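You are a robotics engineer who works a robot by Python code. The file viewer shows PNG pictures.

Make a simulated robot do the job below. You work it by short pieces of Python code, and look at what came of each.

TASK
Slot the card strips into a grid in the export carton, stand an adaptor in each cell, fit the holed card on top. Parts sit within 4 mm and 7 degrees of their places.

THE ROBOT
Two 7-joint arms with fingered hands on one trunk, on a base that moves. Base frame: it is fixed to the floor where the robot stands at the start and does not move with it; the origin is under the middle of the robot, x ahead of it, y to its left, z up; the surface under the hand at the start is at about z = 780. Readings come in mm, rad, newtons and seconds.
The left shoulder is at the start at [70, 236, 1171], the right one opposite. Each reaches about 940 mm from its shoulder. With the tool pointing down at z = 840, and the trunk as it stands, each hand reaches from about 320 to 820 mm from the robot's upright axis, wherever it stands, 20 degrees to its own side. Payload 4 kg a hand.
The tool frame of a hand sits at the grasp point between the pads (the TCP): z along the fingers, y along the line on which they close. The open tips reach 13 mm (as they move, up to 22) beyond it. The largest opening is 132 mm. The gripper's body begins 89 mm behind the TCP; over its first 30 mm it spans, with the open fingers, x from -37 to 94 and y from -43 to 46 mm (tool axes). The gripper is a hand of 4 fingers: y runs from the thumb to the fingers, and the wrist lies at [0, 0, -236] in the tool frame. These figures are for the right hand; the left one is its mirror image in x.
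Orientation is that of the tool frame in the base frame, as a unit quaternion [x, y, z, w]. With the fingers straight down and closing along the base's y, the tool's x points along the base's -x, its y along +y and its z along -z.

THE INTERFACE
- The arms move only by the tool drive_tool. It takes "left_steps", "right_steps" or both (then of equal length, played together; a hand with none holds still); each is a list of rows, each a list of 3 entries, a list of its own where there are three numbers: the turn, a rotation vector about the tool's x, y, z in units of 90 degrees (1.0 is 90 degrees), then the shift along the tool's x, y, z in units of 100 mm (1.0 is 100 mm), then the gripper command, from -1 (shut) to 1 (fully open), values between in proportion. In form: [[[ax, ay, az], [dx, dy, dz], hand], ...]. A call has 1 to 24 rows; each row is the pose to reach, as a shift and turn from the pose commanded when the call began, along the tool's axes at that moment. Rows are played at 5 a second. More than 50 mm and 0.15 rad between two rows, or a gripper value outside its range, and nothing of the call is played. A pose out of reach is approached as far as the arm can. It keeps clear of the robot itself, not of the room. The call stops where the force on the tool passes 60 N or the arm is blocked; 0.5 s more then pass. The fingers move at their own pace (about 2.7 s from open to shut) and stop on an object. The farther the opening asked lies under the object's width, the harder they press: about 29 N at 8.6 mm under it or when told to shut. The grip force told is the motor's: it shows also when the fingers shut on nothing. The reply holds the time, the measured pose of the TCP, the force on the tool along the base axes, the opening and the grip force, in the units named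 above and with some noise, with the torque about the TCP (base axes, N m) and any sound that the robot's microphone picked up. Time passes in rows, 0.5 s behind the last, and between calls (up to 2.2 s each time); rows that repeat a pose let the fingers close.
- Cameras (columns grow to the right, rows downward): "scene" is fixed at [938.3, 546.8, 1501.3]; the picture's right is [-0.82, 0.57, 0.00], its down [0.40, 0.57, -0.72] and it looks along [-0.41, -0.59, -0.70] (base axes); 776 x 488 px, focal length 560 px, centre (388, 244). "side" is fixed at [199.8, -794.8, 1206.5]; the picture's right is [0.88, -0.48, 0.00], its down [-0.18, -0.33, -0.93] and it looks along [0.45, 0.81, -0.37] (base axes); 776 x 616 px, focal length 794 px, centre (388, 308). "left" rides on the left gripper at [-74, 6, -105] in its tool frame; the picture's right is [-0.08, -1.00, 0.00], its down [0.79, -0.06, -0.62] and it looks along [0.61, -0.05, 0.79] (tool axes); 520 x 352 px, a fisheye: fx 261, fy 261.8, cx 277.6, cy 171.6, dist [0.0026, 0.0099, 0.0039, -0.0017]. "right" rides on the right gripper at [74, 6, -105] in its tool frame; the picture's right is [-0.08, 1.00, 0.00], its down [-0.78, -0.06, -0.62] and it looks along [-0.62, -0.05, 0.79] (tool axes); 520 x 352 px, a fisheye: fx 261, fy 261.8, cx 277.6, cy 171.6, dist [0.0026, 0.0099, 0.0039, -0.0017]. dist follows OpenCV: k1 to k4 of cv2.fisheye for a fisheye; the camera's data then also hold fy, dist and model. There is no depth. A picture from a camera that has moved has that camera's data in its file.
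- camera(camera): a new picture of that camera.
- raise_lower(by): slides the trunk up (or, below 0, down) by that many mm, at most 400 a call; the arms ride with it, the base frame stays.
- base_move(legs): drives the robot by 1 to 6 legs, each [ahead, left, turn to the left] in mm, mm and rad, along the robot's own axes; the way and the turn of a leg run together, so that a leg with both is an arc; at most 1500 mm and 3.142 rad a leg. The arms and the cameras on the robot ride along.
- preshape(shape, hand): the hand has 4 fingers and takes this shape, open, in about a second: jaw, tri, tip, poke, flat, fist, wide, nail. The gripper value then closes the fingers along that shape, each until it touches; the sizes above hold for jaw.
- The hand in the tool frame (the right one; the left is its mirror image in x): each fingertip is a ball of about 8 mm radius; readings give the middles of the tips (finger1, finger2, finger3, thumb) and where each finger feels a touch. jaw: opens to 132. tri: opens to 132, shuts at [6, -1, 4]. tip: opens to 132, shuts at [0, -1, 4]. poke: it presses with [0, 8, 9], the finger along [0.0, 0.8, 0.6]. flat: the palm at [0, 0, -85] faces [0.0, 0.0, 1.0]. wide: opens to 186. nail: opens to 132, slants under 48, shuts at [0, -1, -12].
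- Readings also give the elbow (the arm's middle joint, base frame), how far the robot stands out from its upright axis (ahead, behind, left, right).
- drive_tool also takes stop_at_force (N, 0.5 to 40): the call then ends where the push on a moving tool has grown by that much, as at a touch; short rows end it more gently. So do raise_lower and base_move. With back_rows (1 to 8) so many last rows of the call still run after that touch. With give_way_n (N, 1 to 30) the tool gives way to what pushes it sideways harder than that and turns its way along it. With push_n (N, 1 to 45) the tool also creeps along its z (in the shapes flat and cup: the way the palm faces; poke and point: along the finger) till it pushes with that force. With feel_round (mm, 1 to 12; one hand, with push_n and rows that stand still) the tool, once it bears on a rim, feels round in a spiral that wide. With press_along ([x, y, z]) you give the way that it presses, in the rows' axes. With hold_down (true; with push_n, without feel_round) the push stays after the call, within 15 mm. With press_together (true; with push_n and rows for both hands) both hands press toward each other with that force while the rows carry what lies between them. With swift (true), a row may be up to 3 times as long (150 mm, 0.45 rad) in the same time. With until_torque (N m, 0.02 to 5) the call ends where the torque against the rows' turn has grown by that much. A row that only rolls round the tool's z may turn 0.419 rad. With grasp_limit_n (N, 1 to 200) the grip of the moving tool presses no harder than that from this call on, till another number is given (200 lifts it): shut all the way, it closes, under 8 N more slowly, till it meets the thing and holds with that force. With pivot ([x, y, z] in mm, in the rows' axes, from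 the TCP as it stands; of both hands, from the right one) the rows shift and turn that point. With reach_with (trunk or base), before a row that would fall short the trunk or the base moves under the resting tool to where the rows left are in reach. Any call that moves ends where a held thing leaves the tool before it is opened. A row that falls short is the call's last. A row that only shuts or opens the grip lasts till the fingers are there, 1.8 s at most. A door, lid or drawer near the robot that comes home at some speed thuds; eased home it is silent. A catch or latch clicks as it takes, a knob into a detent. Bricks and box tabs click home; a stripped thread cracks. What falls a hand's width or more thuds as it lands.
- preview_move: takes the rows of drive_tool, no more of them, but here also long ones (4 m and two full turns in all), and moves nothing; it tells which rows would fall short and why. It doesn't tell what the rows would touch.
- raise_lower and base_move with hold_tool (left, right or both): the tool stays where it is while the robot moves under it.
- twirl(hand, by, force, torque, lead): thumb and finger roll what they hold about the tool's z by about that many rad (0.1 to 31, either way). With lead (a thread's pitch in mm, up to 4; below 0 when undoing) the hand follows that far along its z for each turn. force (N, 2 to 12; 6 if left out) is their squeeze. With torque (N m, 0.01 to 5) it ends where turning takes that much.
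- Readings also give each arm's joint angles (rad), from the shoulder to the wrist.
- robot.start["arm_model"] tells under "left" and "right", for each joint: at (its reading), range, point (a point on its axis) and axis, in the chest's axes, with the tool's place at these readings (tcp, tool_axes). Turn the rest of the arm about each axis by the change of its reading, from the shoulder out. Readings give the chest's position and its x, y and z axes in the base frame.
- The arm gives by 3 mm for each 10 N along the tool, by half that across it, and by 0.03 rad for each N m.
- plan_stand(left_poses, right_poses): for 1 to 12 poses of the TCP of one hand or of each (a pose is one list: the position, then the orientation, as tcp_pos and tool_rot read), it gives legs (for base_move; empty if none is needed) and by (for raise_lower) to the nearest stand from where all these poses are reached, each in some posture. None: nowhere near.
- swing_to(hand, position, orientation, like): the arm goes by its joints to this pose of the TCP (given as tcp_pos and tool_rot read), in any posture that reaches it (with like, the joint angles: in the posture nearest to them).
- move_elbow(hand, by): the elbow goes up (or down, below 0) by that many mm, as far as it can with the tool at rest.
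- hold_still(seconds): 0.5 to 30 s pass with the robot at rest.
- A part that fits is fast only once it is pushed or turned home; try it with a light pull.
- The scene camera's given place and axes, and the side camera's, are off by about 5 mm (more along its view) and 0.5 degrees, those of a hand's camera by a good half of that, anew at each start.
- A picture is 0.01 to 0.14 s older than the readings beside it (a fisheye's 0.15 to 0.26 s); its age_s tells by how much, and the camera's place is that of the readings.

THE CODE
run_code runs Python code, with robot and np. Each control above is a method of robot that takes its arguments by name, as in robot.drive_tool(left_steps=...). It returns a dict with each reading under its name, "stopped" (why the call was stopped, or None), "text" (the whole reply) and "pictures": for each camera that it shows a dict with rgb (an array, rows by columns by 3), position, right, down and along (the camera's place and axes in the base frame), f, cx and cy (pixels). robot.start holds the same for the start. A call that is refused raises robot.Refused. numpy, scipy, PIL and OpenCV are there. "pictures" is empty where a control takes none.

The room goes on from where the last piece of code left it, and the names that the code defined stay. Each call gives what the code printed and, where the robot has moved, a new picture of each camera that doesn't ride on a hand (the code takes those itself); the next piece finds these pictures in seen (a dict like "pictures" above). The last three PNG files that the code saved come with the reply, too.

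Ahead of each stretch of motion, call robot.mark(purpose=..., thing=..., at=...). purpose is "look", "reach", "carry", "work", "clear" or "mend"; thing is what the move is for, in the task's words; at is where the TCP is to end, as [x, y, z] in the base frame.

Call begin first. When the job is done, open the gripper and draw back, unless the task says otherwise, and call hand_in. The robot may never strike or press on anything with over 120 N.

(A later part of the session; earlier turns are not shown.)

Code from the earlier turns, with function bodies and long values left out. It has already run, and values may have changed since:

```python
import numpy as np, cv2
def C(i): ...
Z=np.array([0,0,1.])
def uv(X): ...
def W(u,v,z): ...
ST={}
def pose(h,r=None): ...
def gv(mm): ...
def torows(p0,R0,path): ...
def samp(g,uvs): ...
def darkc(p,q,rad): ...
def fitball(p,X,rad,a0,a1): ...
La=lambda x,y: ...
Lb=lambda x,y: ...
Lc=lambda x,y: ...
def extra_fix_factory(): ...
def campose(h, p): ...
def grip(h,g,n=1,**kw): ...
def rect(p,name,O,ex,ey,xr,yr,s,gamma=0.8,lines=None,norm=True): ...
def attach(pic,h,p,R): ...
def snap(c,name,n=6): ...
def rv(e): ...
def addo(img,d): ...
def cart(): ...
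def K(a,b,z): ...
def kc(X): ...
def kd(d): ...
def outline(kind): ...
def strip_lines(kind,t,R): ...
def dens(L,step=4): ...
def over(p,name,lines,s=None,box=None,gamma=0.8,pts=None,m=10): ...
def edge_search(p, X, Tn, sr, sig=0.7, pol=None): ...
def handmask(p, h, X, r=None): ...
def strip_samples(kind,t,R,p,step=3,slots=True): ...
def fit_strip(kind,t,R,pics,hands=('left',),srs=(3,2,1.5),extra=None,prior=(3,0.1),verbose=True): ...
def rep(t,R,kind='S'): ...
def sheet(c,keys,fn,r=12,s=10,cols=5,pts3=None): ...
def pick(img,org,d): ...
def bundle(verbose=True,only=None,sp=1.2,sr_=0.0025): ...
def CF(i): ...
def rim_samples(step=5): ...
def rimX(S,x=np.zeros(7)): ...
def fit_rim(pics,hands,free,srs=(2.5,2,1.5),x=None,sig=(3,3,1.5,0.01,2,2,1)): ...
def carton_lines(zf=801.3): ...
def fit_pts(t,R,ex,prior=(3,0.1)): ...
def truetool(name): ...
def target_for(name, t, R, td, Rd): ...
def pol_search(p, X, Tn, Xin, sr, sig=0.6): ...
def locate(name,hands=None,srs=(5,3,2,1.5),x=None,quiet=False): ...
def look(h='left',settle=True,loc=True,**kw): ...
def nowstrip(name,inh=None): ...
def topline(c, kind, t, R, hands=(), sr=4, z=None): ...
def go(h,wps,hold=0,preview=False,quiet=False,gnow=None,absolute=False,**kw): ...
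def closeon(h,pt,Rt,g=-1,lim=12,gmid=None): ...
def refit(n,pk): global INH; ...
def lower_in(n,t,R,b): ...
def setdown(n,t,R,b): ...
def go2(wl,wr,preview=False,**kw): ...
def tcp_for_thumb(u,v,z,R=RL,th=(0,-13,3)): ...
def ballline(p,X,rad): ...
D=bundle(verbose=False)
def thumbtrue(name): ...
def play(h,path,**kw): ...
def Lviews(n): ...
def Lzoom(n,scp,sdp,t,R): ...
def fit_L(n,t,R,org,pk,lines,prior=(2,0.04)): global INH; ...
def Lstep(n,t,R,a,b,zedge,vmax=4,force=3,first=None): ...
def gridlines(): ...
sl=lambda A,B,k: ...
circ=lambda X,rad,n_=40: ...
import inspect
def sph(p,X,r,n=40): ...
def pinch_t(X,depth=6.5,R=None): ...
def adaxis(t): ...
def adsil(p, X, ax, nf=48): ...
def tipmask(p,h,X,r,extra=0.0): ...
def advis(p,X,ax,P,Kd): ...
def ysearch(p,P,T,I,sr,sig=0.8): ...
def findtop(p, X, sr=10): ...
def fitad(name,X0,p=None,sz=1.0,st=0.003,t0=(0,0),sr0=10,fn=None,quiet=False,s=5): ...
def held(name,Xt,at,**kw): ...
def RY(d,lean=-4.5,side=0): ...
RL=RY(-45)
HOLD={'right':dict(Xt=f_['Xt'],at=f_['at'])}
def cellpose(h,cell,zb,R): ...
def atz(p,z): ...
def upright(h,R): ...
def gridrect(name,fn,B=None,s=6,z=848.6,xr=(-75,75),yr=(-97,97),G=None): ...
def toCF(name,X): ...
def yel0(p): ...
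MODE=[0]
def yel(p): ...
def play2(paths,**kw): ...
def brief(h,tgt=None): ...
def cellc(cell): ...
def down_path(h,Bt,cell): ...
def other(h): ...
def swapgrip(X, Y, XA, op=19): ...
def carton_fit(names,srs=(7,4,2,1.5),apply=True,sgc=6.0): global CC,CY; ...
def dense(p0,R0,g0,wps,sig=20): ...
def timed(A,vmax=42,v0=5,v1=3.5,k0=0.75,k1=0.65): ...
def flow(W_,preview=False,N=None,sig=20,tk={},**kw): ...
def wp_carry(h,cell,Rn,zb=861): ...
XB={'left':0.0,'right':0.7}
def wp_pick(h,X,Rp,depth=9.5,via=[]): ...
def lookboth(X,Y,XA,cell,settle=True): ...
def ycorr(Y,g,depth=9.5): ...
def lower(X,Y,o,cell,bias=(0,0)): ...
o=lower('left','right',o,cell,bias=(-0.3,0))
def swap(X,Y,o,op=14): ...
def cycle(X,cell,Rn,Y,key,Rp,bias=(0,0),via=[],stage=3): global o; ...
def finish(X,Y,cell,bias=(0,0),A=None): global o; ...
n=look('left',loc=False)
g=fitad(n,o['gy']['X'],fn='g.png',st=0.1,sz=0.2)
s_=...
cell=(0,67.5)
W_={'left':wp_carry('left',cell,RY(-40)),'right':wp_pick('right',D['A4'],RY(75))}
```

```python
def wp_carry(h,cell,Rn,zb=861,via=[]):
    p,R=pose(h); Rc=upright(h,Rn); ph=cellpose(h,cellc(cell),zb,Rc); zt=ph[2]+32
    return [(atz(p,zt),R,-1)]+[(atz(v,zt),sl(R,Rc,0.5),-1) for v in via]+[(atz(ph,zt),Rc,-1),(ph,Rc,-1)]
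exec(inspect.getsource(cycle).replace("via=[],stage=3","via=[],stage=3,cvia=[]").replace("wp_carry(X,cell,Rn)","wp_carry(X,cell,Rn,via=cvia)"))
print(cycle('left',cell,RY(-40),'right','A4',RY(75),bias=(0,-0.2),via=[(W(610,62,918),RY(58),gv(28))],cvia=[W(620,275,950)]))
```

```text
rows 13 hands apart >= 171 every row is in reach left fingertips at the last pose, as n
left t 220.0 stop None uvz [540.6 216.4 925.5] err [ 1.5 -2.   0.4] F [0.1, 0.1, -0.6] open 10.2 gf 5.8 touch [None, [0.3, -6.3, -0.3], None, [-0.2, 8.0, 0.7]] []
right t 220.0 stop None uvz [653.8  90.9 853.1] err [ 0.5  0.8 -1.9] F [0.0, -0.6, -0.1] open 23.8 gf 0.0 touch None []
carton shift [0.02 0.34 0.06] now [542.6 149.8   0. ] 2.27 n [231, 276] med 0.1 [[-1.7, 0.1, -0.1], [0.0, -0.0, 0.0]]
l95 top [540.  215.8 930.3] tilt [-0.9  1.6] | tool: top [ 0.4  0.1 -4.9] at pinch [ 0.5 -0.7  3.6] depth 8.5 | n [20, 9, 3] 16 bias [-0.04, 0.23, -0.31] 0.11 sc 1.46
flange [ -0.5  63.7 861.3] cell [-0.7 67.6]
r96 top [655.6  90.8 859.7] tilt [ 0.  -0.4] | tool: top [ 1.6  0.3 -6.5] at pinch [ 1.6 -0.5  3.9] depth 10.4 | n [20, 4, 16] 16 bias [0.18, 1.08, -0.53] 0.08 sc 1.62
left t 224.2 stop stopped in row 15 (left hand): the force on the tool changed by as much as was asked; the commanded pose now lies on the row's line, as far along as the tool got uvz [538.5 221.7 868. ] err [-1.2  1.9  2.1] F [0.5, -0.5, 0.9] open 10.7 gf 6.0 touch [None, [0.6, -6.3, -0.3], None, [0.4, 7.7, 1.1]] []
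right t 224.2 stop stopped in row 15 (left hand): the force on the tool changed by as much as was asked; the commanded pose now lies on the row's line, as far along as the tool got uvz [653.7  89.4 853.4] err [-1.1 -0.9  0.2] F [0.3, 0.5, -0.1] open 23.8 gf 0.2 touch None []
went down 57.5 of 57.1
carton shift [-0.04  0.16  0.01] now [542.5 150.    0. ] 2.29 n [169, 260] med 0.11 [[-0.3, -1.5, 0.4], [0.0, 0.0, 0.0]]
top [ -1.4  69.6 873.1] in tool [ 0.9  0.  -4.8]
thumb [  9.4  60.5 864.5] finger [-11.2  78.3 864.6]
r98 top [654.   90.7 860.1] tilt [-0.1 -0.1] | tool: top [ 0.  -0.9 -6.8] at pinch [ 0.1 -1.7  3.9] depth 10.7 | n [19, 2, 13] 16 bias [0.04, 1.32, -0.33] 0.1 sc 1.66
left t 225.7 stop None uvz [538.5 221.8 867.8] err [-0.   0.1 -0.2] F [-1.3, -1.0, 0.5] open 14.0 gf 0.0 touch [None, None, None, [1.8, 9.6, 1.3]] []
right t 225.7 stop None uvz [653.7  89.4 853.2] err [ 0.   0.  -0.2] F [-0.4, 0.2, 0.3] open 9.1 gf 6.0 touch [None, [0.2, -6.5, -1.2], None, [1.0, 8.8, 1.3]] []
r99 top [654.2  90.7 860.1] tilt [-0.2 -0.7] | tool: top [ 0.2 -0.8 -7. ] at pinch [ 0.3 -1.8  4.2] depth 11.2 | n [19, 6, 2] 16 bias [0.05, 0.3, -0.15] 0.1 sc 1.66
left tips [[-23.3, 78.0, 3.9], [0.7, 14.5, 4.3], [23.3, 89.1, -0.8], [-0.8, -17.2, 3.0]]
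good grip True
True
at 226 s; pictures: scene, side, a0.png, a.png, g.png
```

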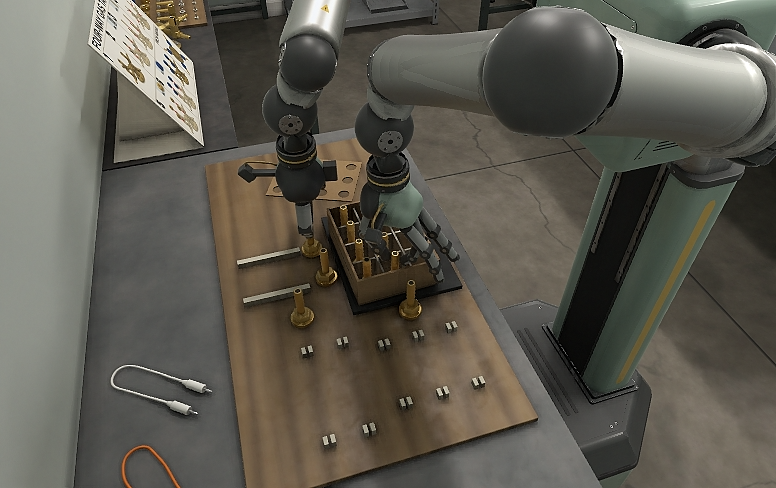

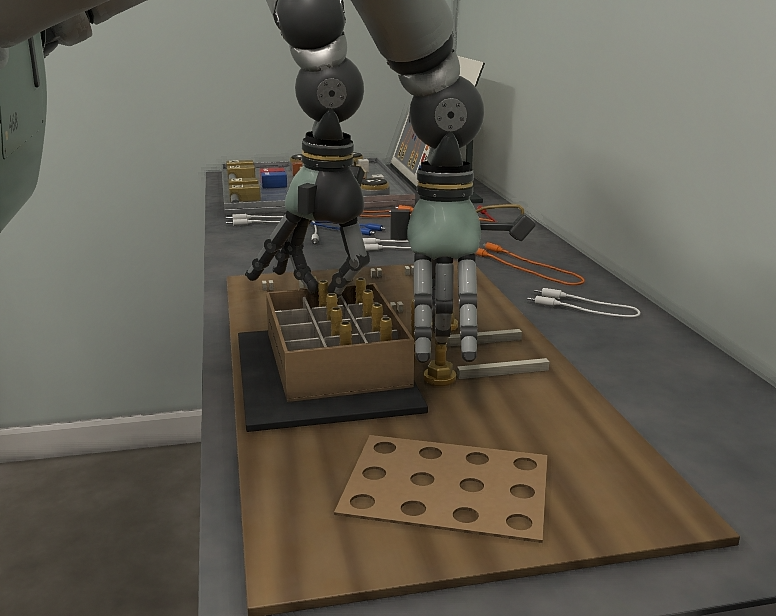

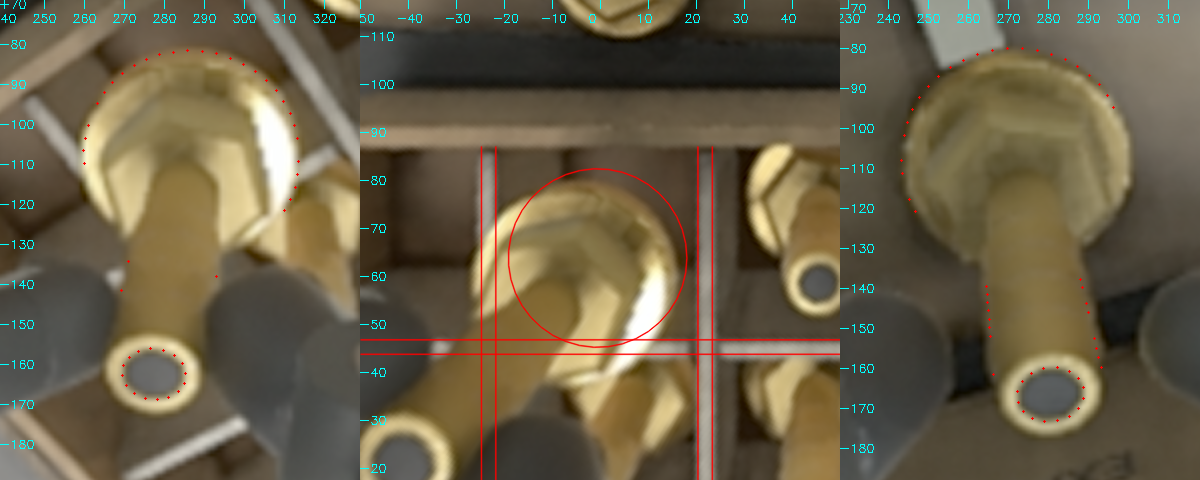

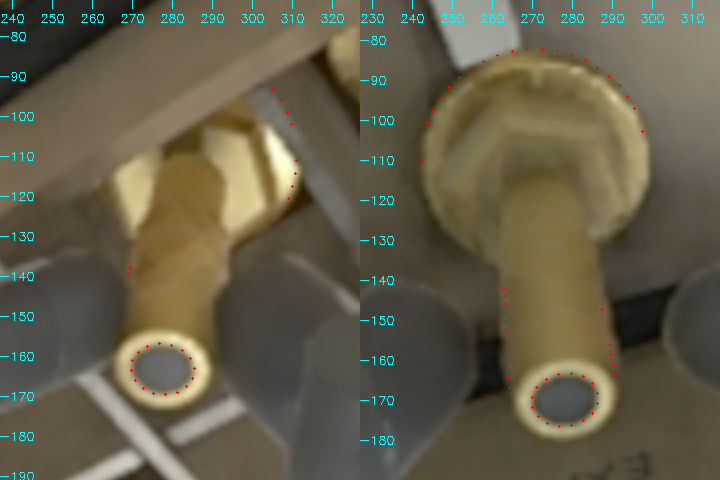

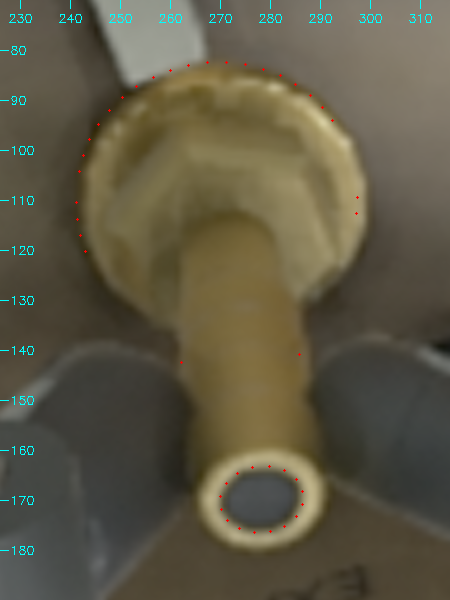

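```python
cell=(-45,-22.5)
print(cycle('right',cell,RY(58),'left','A6',RL,bias=(0.2,0),via=[(W(610,282,918),RL,gv(28))],cvia=[W(585,62,950)]))
```

```text
rows 11 hands apart >= 175 every row is in reach left fingertips at the last pose, as n
right t 228.3 stop None uvz [497.4 124.1 925.3] err [ 0.2 -0.4  2.2] F [-0.2, 0.6, -0.7] open 9.1 gf 5.7 touch [None, [0.3, -6.0, -0.4], None, [1.1, 7.8, 1.6]] []
left t 228.3 stop None uvz [700.8 237.1 853.2] err [ 0.7 -1.  -1.7] F [-0.1, -0.5, -0.2] open 24.3 gf 0.0 touch None []
carton shift [-0.01 -0.16 -0.01] now [542.5 149.8   0. ] 2.27 n [149, 261] med 0.1 [[-0.5, -0.1, 0.1], [0.0, 0.0, 0.0]]
r100 top [498.5 125.1 932.3] tilt [0.2 0.8] | tool: top [ 0.3 -0.8 -7. ] at pinch [ 0.4 -1.7  4.2] depth 11.2 | n [20, 8, 3] 16 bias [-0.01, 0.48, 1.09] -0.0 sc 1.69
flange [-45.5 -24.2 863.4] cell [-45.4 -22.5]
l101 top [701.8 239.3 860. ] tilt [0.  0.1] | tool: top [-2.2  1.5 -6.5] at pinch [-2.2  0.7  4.2] depth 10.7 | n [20, 3, 24] 16 bias [-0.06, 1.18, 0.13] 0.16 sc 1.34
right t 232.5 stop stopped in row 16 (right hand): the force on the tool changed by as much as was asked; the commanded pose now lies on the row's line, as far along as the tool got uvz [496.8 125.8 865.8] err [-1.1  0.1  2.1] F [-0.4, -1.1, 1.0] open 9.2 gf 5.4 touch [None, [1.0, -5.7, -0.4], None, [-0.1, 7.2, 0.5]] []
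left t 232.5 stop stopped in row 16 (right hand): the force on the tool changed by as much as was asked; the commanded pose now lies on the row's line, as far along as the tool got uvz [700.7 240.7 855.9] err [-0.4  1.2  1.3] F [-0.4, -0.2, 0.0] open 24.3 gf 0.0 touch None []
went down 59.6 of 59.2
carton shift [-0.02 -0.13 -0.03] now [542.5 149.7   0. ] 2.24 n [131, 233] med 0.19 [[1.1, 0.5, 0.3], [-0.0, 0.0, -0.0]]
top [-45.1 -20.5 873. ] in tool [-0.1 -0.3 -7. ]
thumb [-37.9  -8.9 861.3] finger [-51.4 -30.8 861.5]
l103 top [700.8 239.6 860.6] tilt [-0.  0.] | tool: top [ 0.7 -0.4 -4.7] at pinch [ 0.7 -1.1  4.2] depth 8.9 | n [20, 1, 24] 16 bias [0.01, 1.27, 0.21] 0.1 sc 1.30
right t 234.0 stop None uvz [498.7 125.5 866.6] err [ 2.  -0.4  0.8] F [-0.7, -0.7, 0.2] open 14.8 gf 0.0 touch None []
left t 234.0 stop None uvz [700.7 240.7 855.8] err [ 0.   0.  -0.1] F [-0.6, -0.3, 0.4] open 9.0 gf 5.6 touch [None, [0.4, -5.7, -0.4], None, [-0.1, 8.0, 2.0]] []
l104 top [700.3 239.9 860.6] tilt [-0.1  0.3] | tool: top [ 0.8  0.1 -4.8] at pinch [ 0.8 -0.6  4. ] depth 8.8 | n [20, 0, 3] 16 bias [0.03, None, 0.23] 0.1 sc 1.32
right tips [[22.7, 95.1, -5.5], [0.1, 14.6, 4.6], [-22.7, 94.8, -7.6], [-0.1, -16.6, 3.6]]
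good grip True
True
at 234 s; pictures: scene, side, a0.png, a.png, g.png
```

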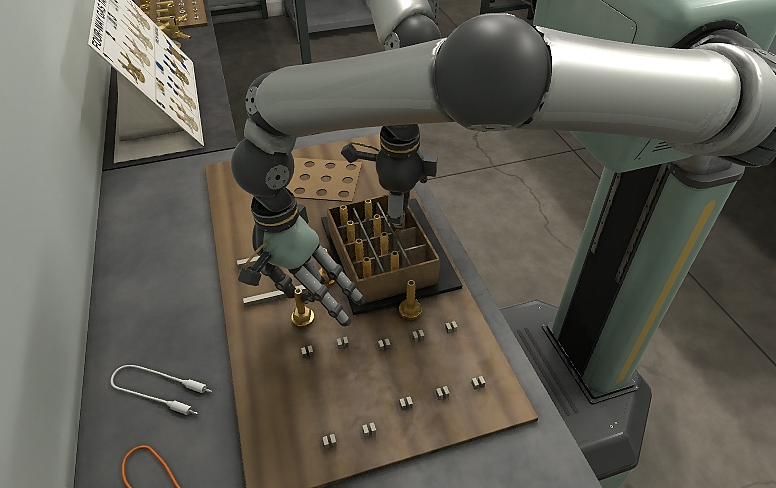

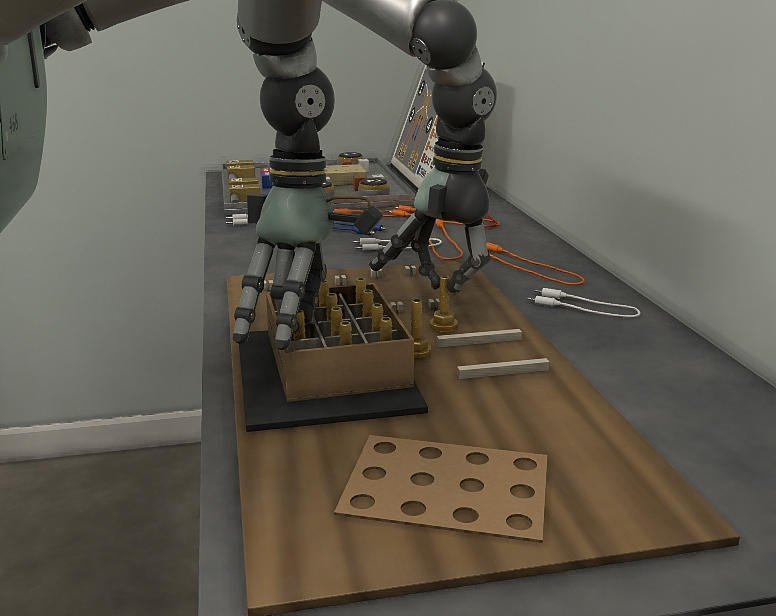

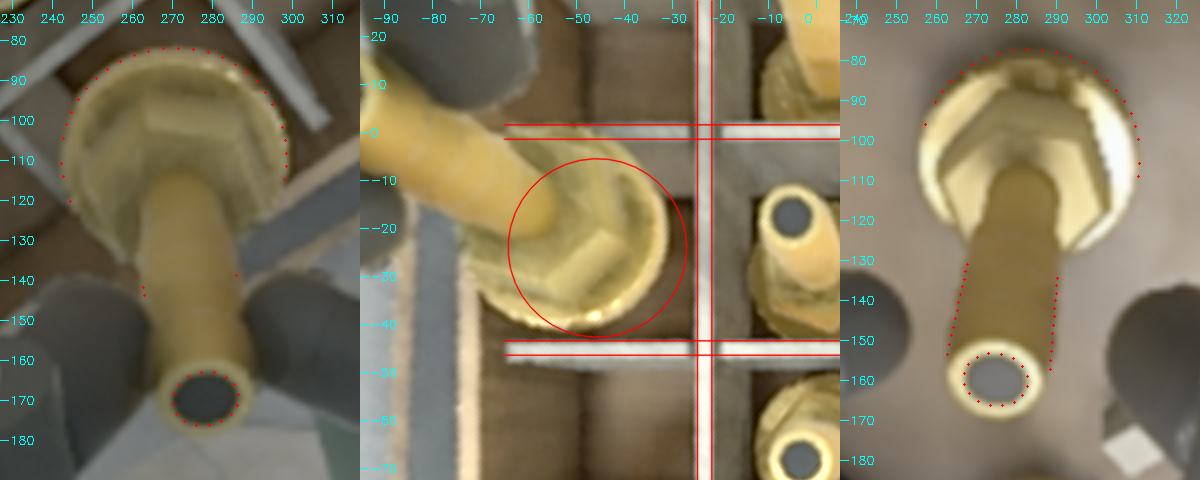

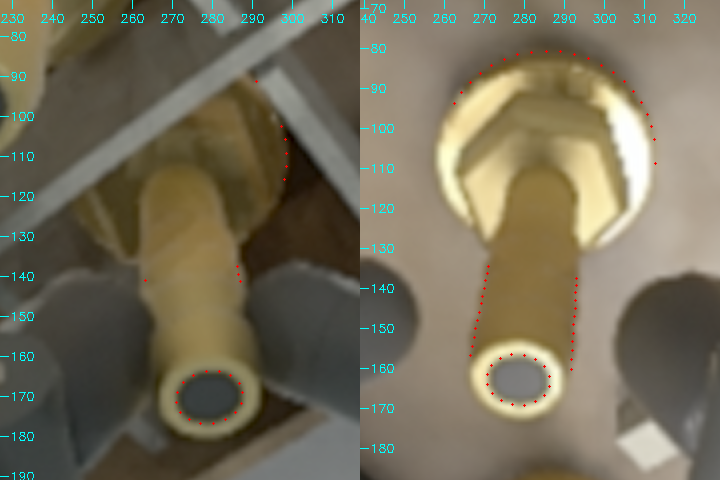

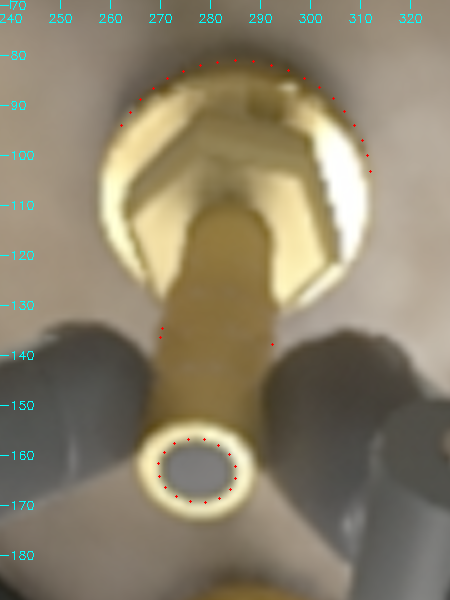

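```python
cell=(-45,67.5)
print(cycle('left',cell,RY(-45),'right','A5',RY(100),bias=(0.2,-0.2),via=[(W(625,62,918),RY(80),gv(28))],cvia=[W(585,290,950)]))
```

```text
rows 13 hands apart >= 144 left hand would fall short: row 9 (row 9: the arm would meet the other arm; short by 21.0 mm and 0.0 rad; the last pose is in reach with the trunk moved by -300.0 mm; with reach_with the robot looks for a place from which the rows are in reach)
right hand would fall short: row 9 (row 9: the arm would meet the other arm; short by 14.0 mm and 0.052 rad; the last pose is in reach with the trunk moved by 50.0 mm; with reach_with the robot looks for a place from which the rows are in reach)
left fingertips at the last pose, as now bent (base frame): [[509.0, 151.0, 937.0], [530.0, 69.0, 920.0], [472.0, 124.0, 932.0], [543.0, 47.0, 920.0]]
right fingertips at the last pose, as now bent (base frame
False
at 234 s; pictures: scene, side
```

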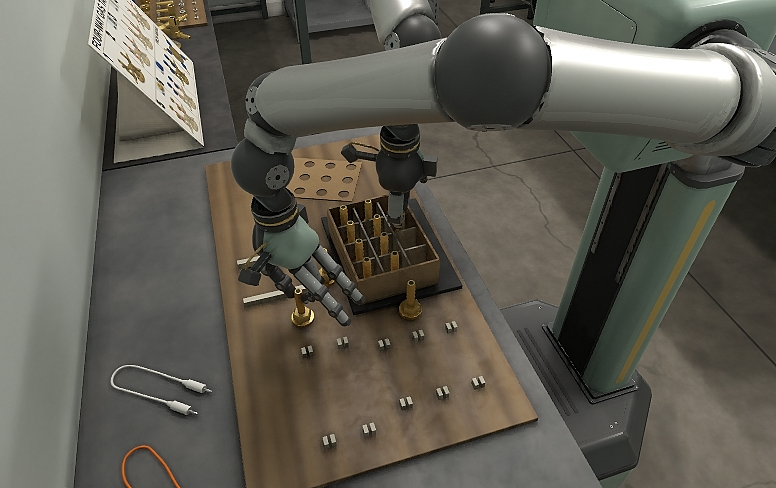

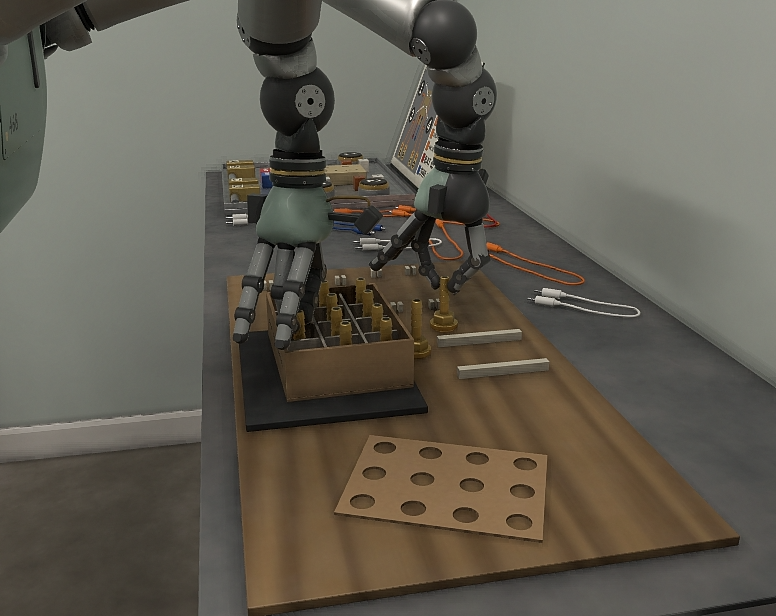

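```python
Rp=RY(100); pt=pinch_t(D['A5'],9.5,Rp)-XB['right']*Rp[:,0]
p,R=pose('right'); wait=W(648,75,915)
wr=[(p+14*Z,R,gv(22)),(atz(p,917),R,gv(28)),(W(575,72,917),RY(80),gv(28)),(wait,Rp,gv(28))]
W_={'left':wp_carry('left',cell,RY(-45),via=[W(585,290,950)]),'right':wr}
flow(W_,preview=True); P=ST['P']; st_={h:pose(h) for h in P}
for zl in (0,-57):
    ext={'left':[(P['left'][-1][0]+zl*Z*k/6,P['left'][-1][1],-1) for k in range(1,7)],'right':[(wait+(atz(pt,915)-wait)*k/3,Rp,0) for k in(1,2,3)]+[(atz(pt,z),Rp,0) for z in(890,870,pt[2])]}
    print(robot.preview_move(**{h+'_steps':torows(*st_[h],P[h]+ext[h]) for h in P})['text'].split('fingertips')[0][:500])
```

```text
rows 13 hands apart >= 193 every row is in reach left fingertips at the last pose, as n
every row is in reach
left 
every row is in reach
left
at 234 s; pictures: scene, side
```

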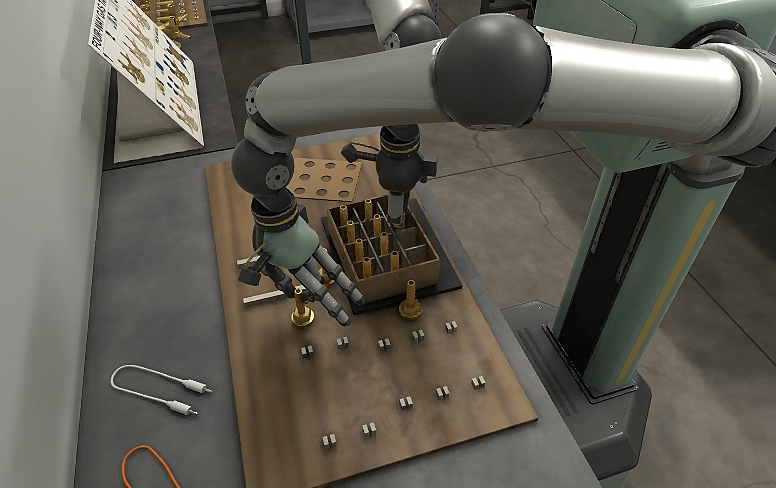

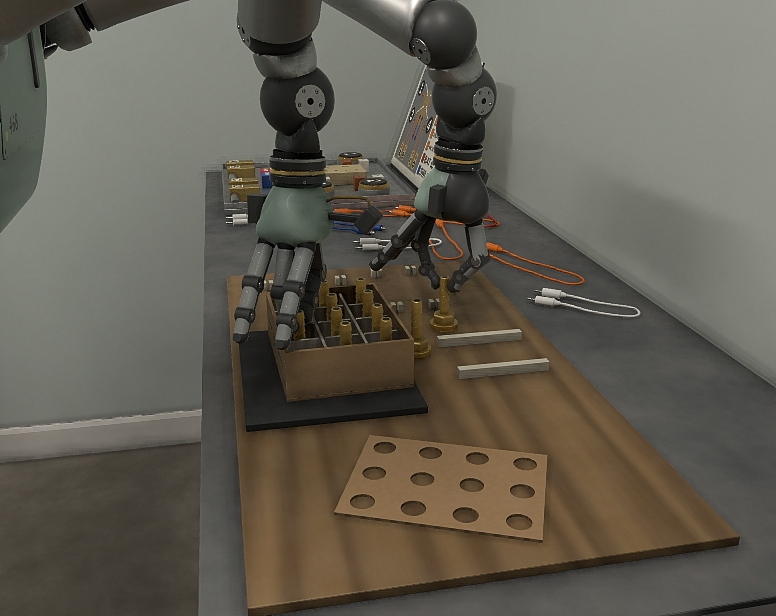

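```python
XA=D['A5']
wr=wp_pick('right',XA,Rp,via=[(W(575,72,917),RY(80),gv(28)),(W(648,75,917),Rp,gv(28))])
flow({'left':W_['left']},preview=True); Pl=ST['P']['left']
for N in (18,19,20,21):
    flow({'right':wr},preview=True,N=N); Pr=ST['P']['right']; Pp={'left':Pl+[Pl[-1]]*(N-len(Pl)),'right':Pr}
    dmin=[int(np.linalg.norm((a[0]-b[0])[:2])) for a,b in zip(Pp['left'],Pr)]
    tx=robot.preview_move(**{h+'_steps':torows(*pose(h),Pp[h]) for h in Pp})['text'].split('fingertips')[0][:300]; print(N,dmin,tx)
    if 'every row is in reach' in tx and min(dmin)>=153: break
else: raise SystemExit
robot.mark(purpose='carry',thing='adaptor',at=Pl[-1][0].round(1).tolist())
play2(Pp); o=lookboth('left','right',XA,cell)
```

```text
rows 13 hands apart >= 91 left hand would fall short: row 9, 10, 11, 12, 13 (row 9: the arm would meet the other arm; short by 5.0 mm and 0.0 rad; the last pose is in reach with the trunk moved by -300.0 mm; with reach_with the robot looks for a place from which the rows are in reach)
left fingertips at the last pose, as now bent (base frame): [[509.0, 151.0, 937.0], [530.0, 69.0, 920.0], [472.0, 124.0, 932.0], [543.0, 47.0, 920.0]]
rows 18 hands apart >= 95 right hand would fall short: row 12, 13, 14, 15, 16, 17, 18 (row 12: the arm would meet the other arm; short by 27.0 mm and 0.0 rad; the last pose is in reach with the trunk moved by 50.0 mm; with reach_with the robot looks for a place from which the rows are in reach)
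right fingertips at the last pose, as now bent (base frame): [[677.0, -129.0, 867.0], [661.0, -48.0, 850.0], [631.0, -125.0, 868.0], [664.0, -16.0, 850.0]]
18 [232, 232, 231, 224, 203, 198, 205, 194, 188, 195, 191, 173, 160, 157, 157, 157, 157, 157] every row is in reach
left 
left t 238.0 stop None uvz [494.  215.1 923.9] err [-1.  -1.1 -1.3] F [0.0, 0.0, -1.2] open 8.6 gf 5.9 touch [None, [0.7, -4.8, 0.0], None, [0.5, 8.8, 1.0]] []
right t 238.0 stop None uvz [643.4 165.7 853.6] err [-0.1  1.  -1.3] F [0.2, -0.3, 0.2] open 24.1 gf 0.1 touch None []
carton shift [ 0.04  0.06 -0.01] now [542.5 149.7   0. ] 2.23 n [162, 266] med 0.19 [[-0.2, -0.5, 0.3], [0.0, 0.0, 0.0]]
l105 top [493.3 214.9 928.7] tilt [-0.8  0.7] | tool: top [ 0.6  0.7 -4.8] at pinch [ 0.6 -0.1  4. ] depth 8.8 | n [17, 9, 4] 16 bias [0.02, 0.28, 1.2] -0.02 sc 1.52
flange [-45.8  65.8 859.9] cell [-45.4  67.6]
r106 top [646.4 166.3 861.5] tilt [-0.   0.1] | tool: top [ 3.   0.7 -7.6] at pinch [ 3.1 -0.2  4. ] depth 11.7 | n [18, 10, 9] 16 bias [-0.01, 0.84, -0.59] 0.09 sc 1.69
at 238 s; pictures: scene, side, a.png
```

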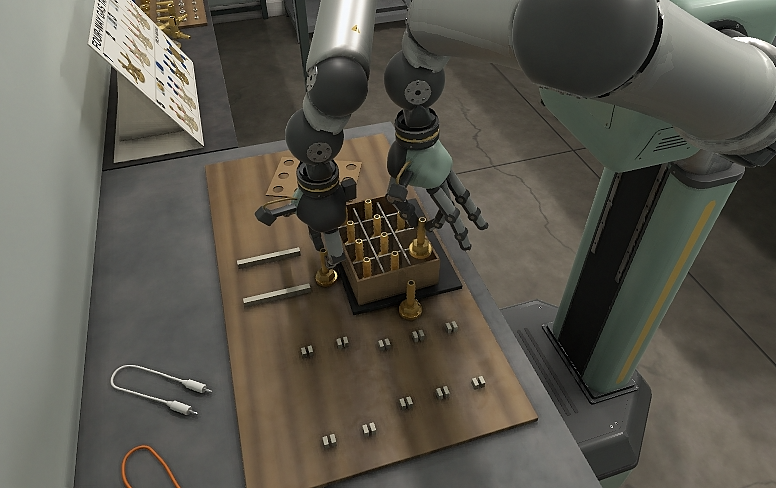

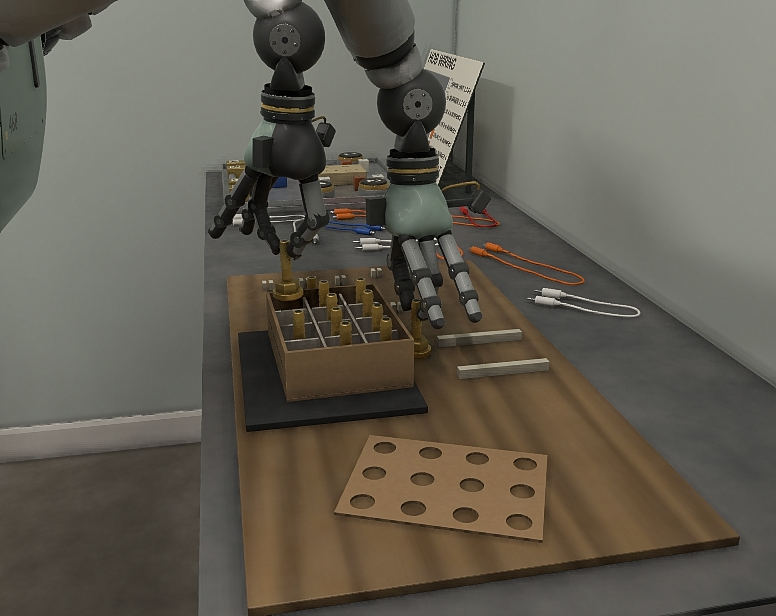

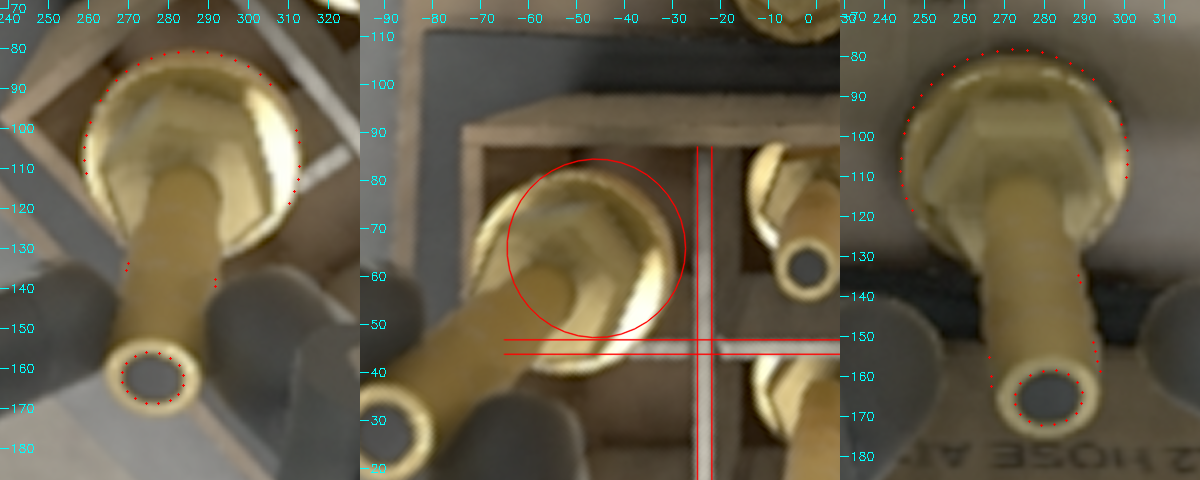

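```python
print(finish('left','right',cell,bias=(0.2,-0.4)))
```

```text
left t 242.3 stop stopped in row 15 (left hand): the force on the tool changed by as much as was asked; the commanded pose now lies on the row's line, as far along as the tool got uvz [494.4 216.6 868.1] err [-0.1  0.   2.4] F [0.6, 0.8, -0.3] open 9.1 gf 5.6 touch [None, [0.7, -5.5, -1.0], None, [0.8, 7.1, 0.2]] []
right t 242.3 stop stopped in row 15 (left hand): the force on the tool changed by as much as was asked; the commanded pose now lies on the row's line, as far along as the tool got uvz [645.7 164.9 856.9] err [-0.2 -0.7  0.8] F [-0.2, 0.1, 0.2] open 24.1 gf 0.0 touch None []
went down 55.8 of 55.7
carton shift [0.01 0.02 0.01] now [542.5 149.8   0. ] 2.23 n [193, 260] med 0.2 [[-0.3, -1.1, 0.0], [0.0, 0.0, -0.0]]
top [-46.   67.2 872.7] in tool [ 0.9  0.2 -4.8]
thumb [-35.1  58.1 862.6] finger [-53.4  77.1 863.6]
r108 top [645.6 165.2 862. ] tilt [-0. -0.] | tool: top [-0.   0.  -5.1] at pinch [-0.  -0.7  4.1] depth 9.2 | n [19, 9, 12] 16 bias [0.23, 1.03, -0.54] 0.08 sc 1.70
left t 243.8 stop None uvz [494.4 216.5 868. ] err [-0.1 -0.1 -0.1] F [0.2, -0.1, 0.3] open 13.5 gf 0.0 touch None []
right t 243.8 stop None uvz [645.7 164.8 856.7] err [ 0.  -0.1 -0.2] F [0.0, -0.4, 1.7] open 10.6 gf 6.3 touch [None, [0.3, -5.0, -1.0], None, [0.2, 8.6, 1.4]] []
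r109 top [645.6 165.4 862.1] tilt [-0.1  0.2] | tool: top [ 0.1 -0.2 -5.4] at pinch [ 0.1 -0.9  4. ] depth 9.4 | n [17, 9, 4] 16 bias [0.12, 0.9, -0.8] 0.0 sc 1.67
left tips [[-22.6, 78.9, 3.7], [0.0, 15.4, 4.6], [22.8, 88.5, -1.5], [-0.1, -16.4, 4.2]]
good grip True
True
at 244 s; pictures: scene, side, a.png, g.png
```

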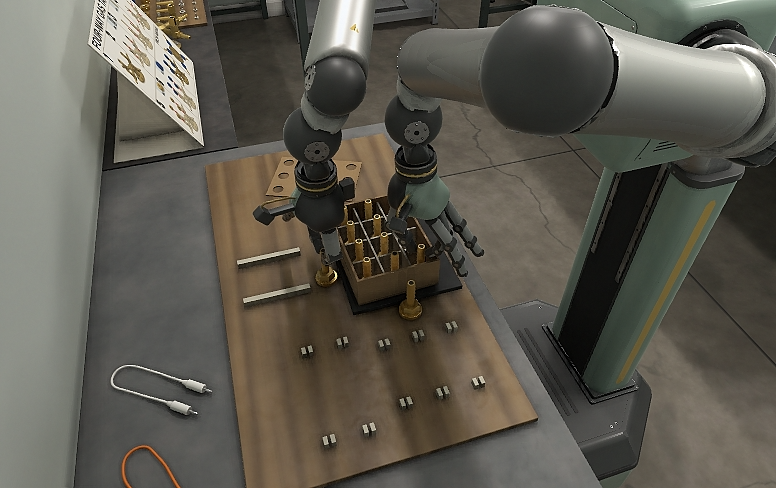

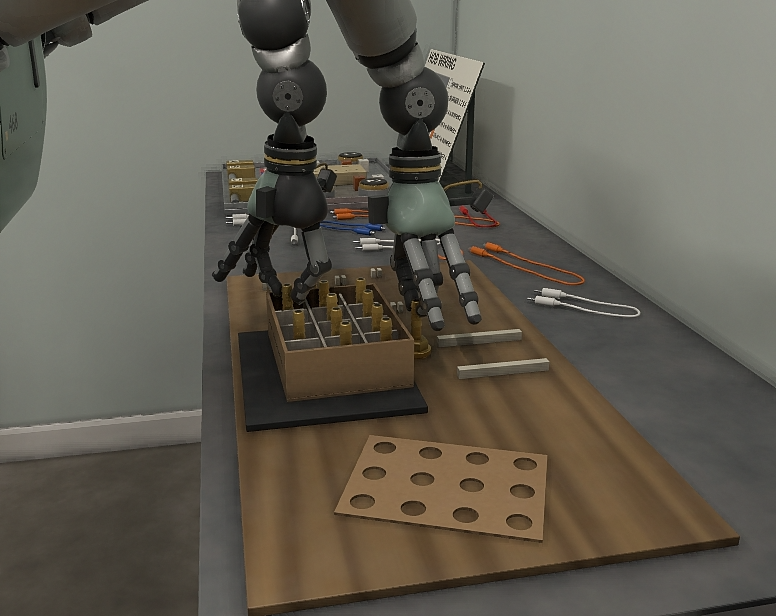

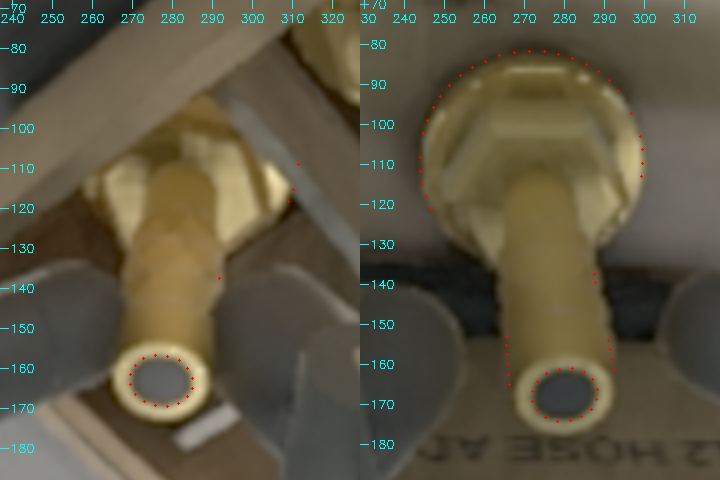

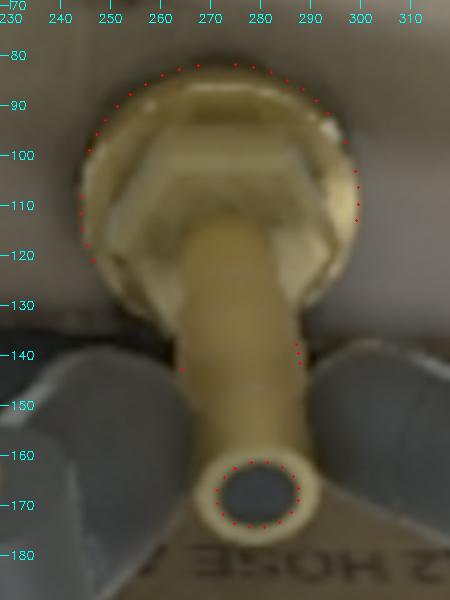

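```python
cell=(-45,-67.5)
print(cycle('right',cell,RY(47),'left','A11',RY(-20),bias=(0.2,0.3),cvia=[W(610,95,950)]))
```

```text
rows 14 hands apart >= 158 every row is in reach left fingertips at the last pose, as n
right t 247.1 stop None uvz [499.3  81.8 923.9] err [-0.1  1.7 -0.7] F [0.7, 0.2, -2.2] open 9.5 gf 5.9 touch [None, [-0.5, -6.9, 0.5], None, [0.7, 8.1, 1.0]] []
left t 247.1 stop None uvz [531.  275.6 855.2] err [0.6 0.8 0.3] F [-0.3, 0.7, -0.5] open 23.2 gf 0.0 touch None []
carton shift [-0.08 -0.14  0.08] now [542.5 149.6   0. ] 2.32 n [152, 230] med 0.19 [[0.3, -0.9, 1.0], [0.0, 0.0, 0.0]]
r110 top [499.8  81.6 929.1] tilt [ 0.  -0.9] | tool: top [ 0.3 -0.  -5.4] at pinch [ 0.2 -0.8  3.9] depth 9.4 | n [19, 9, 6] 16 bias [0.06, 0.18, 0.95] 0.09 sc 1.70
flange [-44.8 -66.  861.1] cell [-45.4 -67.5]
l111 top [531.2 276.  860. ] tilt [-0.4  0. ] | tool: top [-0.5  0.3 -4.8] at pinch [-0.4 -0.5  5.2] depth 10.1 | n [20, 5, 14] 16 bias [0.05, 0.4, -0.43] 0.19 sc 1.62
right t 251.1 stop stopped in row 15 (right hand): the force on the tool changed by as much as was asked; the commanded pose now lies on the row's line, as far along as the tool got uvz [499.   79.2 870.6] err [ 0.1 -1.1  6.3] F [0.6, 0.5, 0.6] open 9.4 gf 6.0 touch [None, [-0.3, -5.1, 0.5], None, [0.3, 8.4, 1.3]] []
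went down 53.1 of 56.9
carton shift [-0.05 -0.17 -0.08] now [542.4 149.4   0. ] 2.24 n [195, 194] med 0.2 [[0.2, -0.5, -0.8], [0.0, 0.0, -0.0]]
top [-45.4 -69.  875. ] in tool [ 0.1 -0.1 -5.4]
thumb [-35.4 -58.2 865.7] finger [-53.7 -77.7 865.6]
l113 top [531.1 275.7 859.8] tilt [-0.5 -0. ] | tool: top [ 0.2  0.2 -4.6] at pinch [ 0.3 -0.6  5.3] depth 9.9 | n [19, 5, 16] 16 bias [0.1, 0.38, -0.46] 0.22 sc 1.55
not down
False
at 251 s; pictures: scene, side, a0.png, a.png
```

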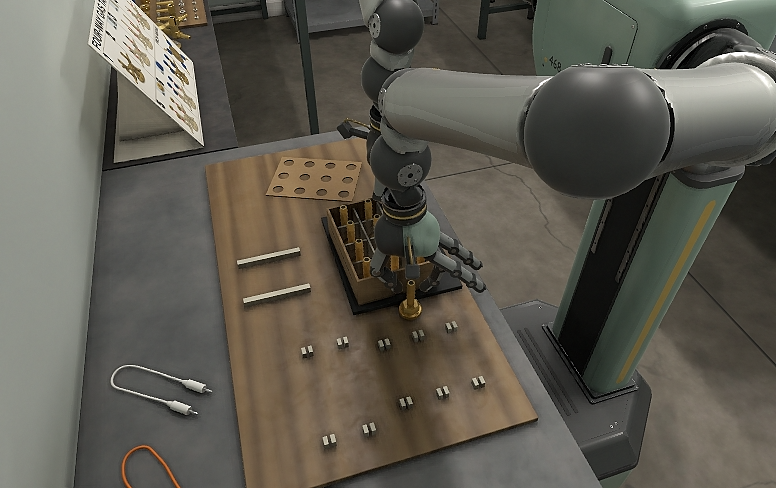

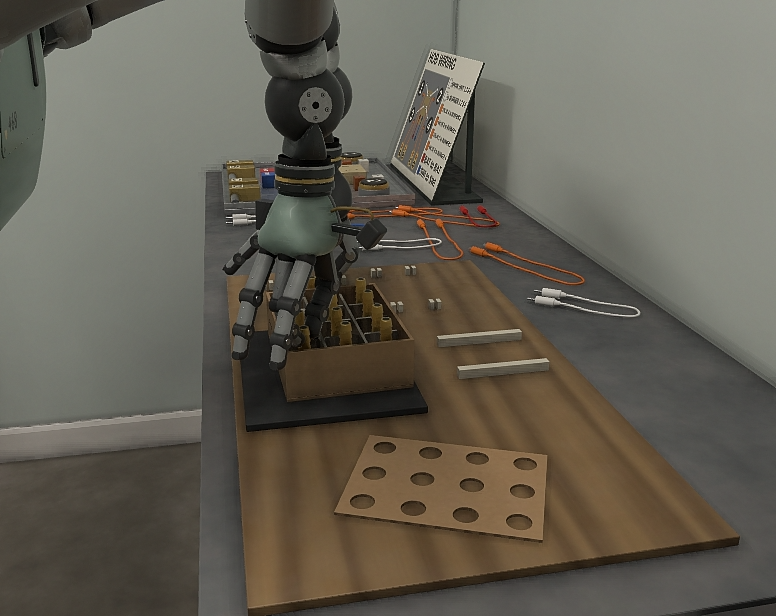

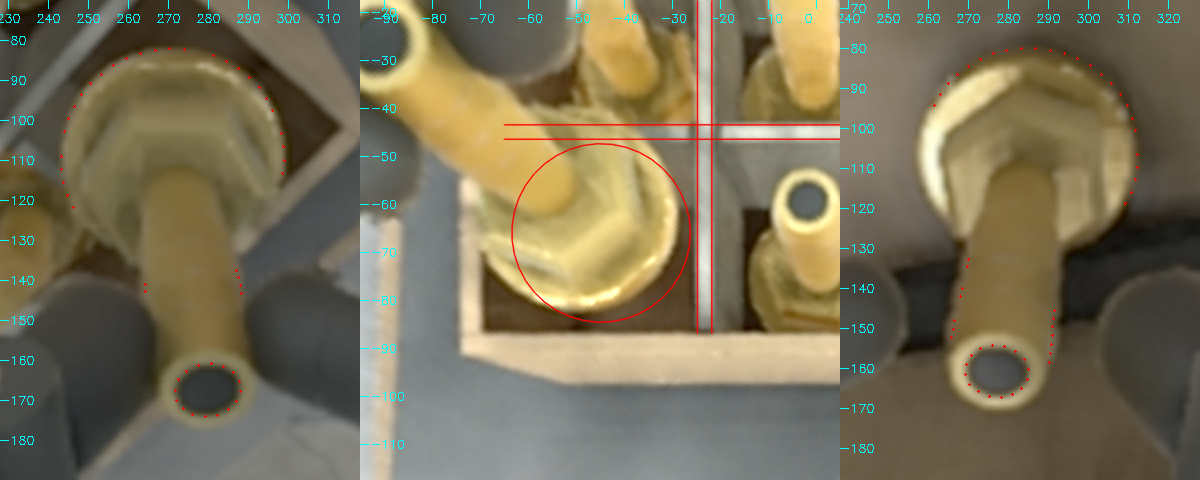

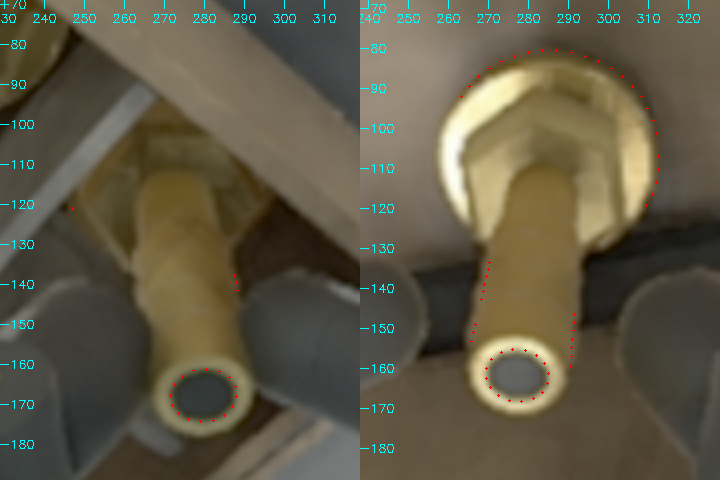

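```python
print(swap('right','left',o))
snap('side','sd_c',16); snap('scene','sc_c',16)
cc=[D['c%d'%i] for i in(1,2,3,4,1)]
over(C('sd_c'),'a.png',[cc]+[circ(D['h%d%d'%(i,j)],10.65) for i in range(3) for j in range(4)],s=5.5,gamma=0.8)
```

```text
right t 252.2 stop None uvz [499.1  79.1 870.6] err [ 0.  -0.1  0. ] F [0.5, 0.4, -0.2] open 12.9 gf 0.2 touch [None, None, None, [-1.0, 9.8, 0.7]] []
left t 252.2 stop None uvz [531.  276.  855.1] err [ 0.   0.  -0.1] F [0.0, -0.1, 0.3] open 7.7 gf 6.0 touch [None, [0.9, -5.1, -0.3], None, [0.5, 6.7, 0.1]] []
l114 top [531.1 276.2 859.8] tilt [-0.7  0. ] | tool: top [-0.2  0.4 -4.6] at pinch [-0.2 -0.5  4.6] depth 9.2 | n [19, 5, 3] 16 bias [0.13, 0.12, -0.17] 0.25 sc 1.53
right tips [[23.5, 76.6, 4.1], [0.4, 13.7, 4.9], [-22.9, 78.2, 4.2], [0.6, -17.5, 3.1]]
good grip True
True
box (324, 424, 557, 549) s 5.5
at 252 s; pictures: scene, side, g.png, a.png
```

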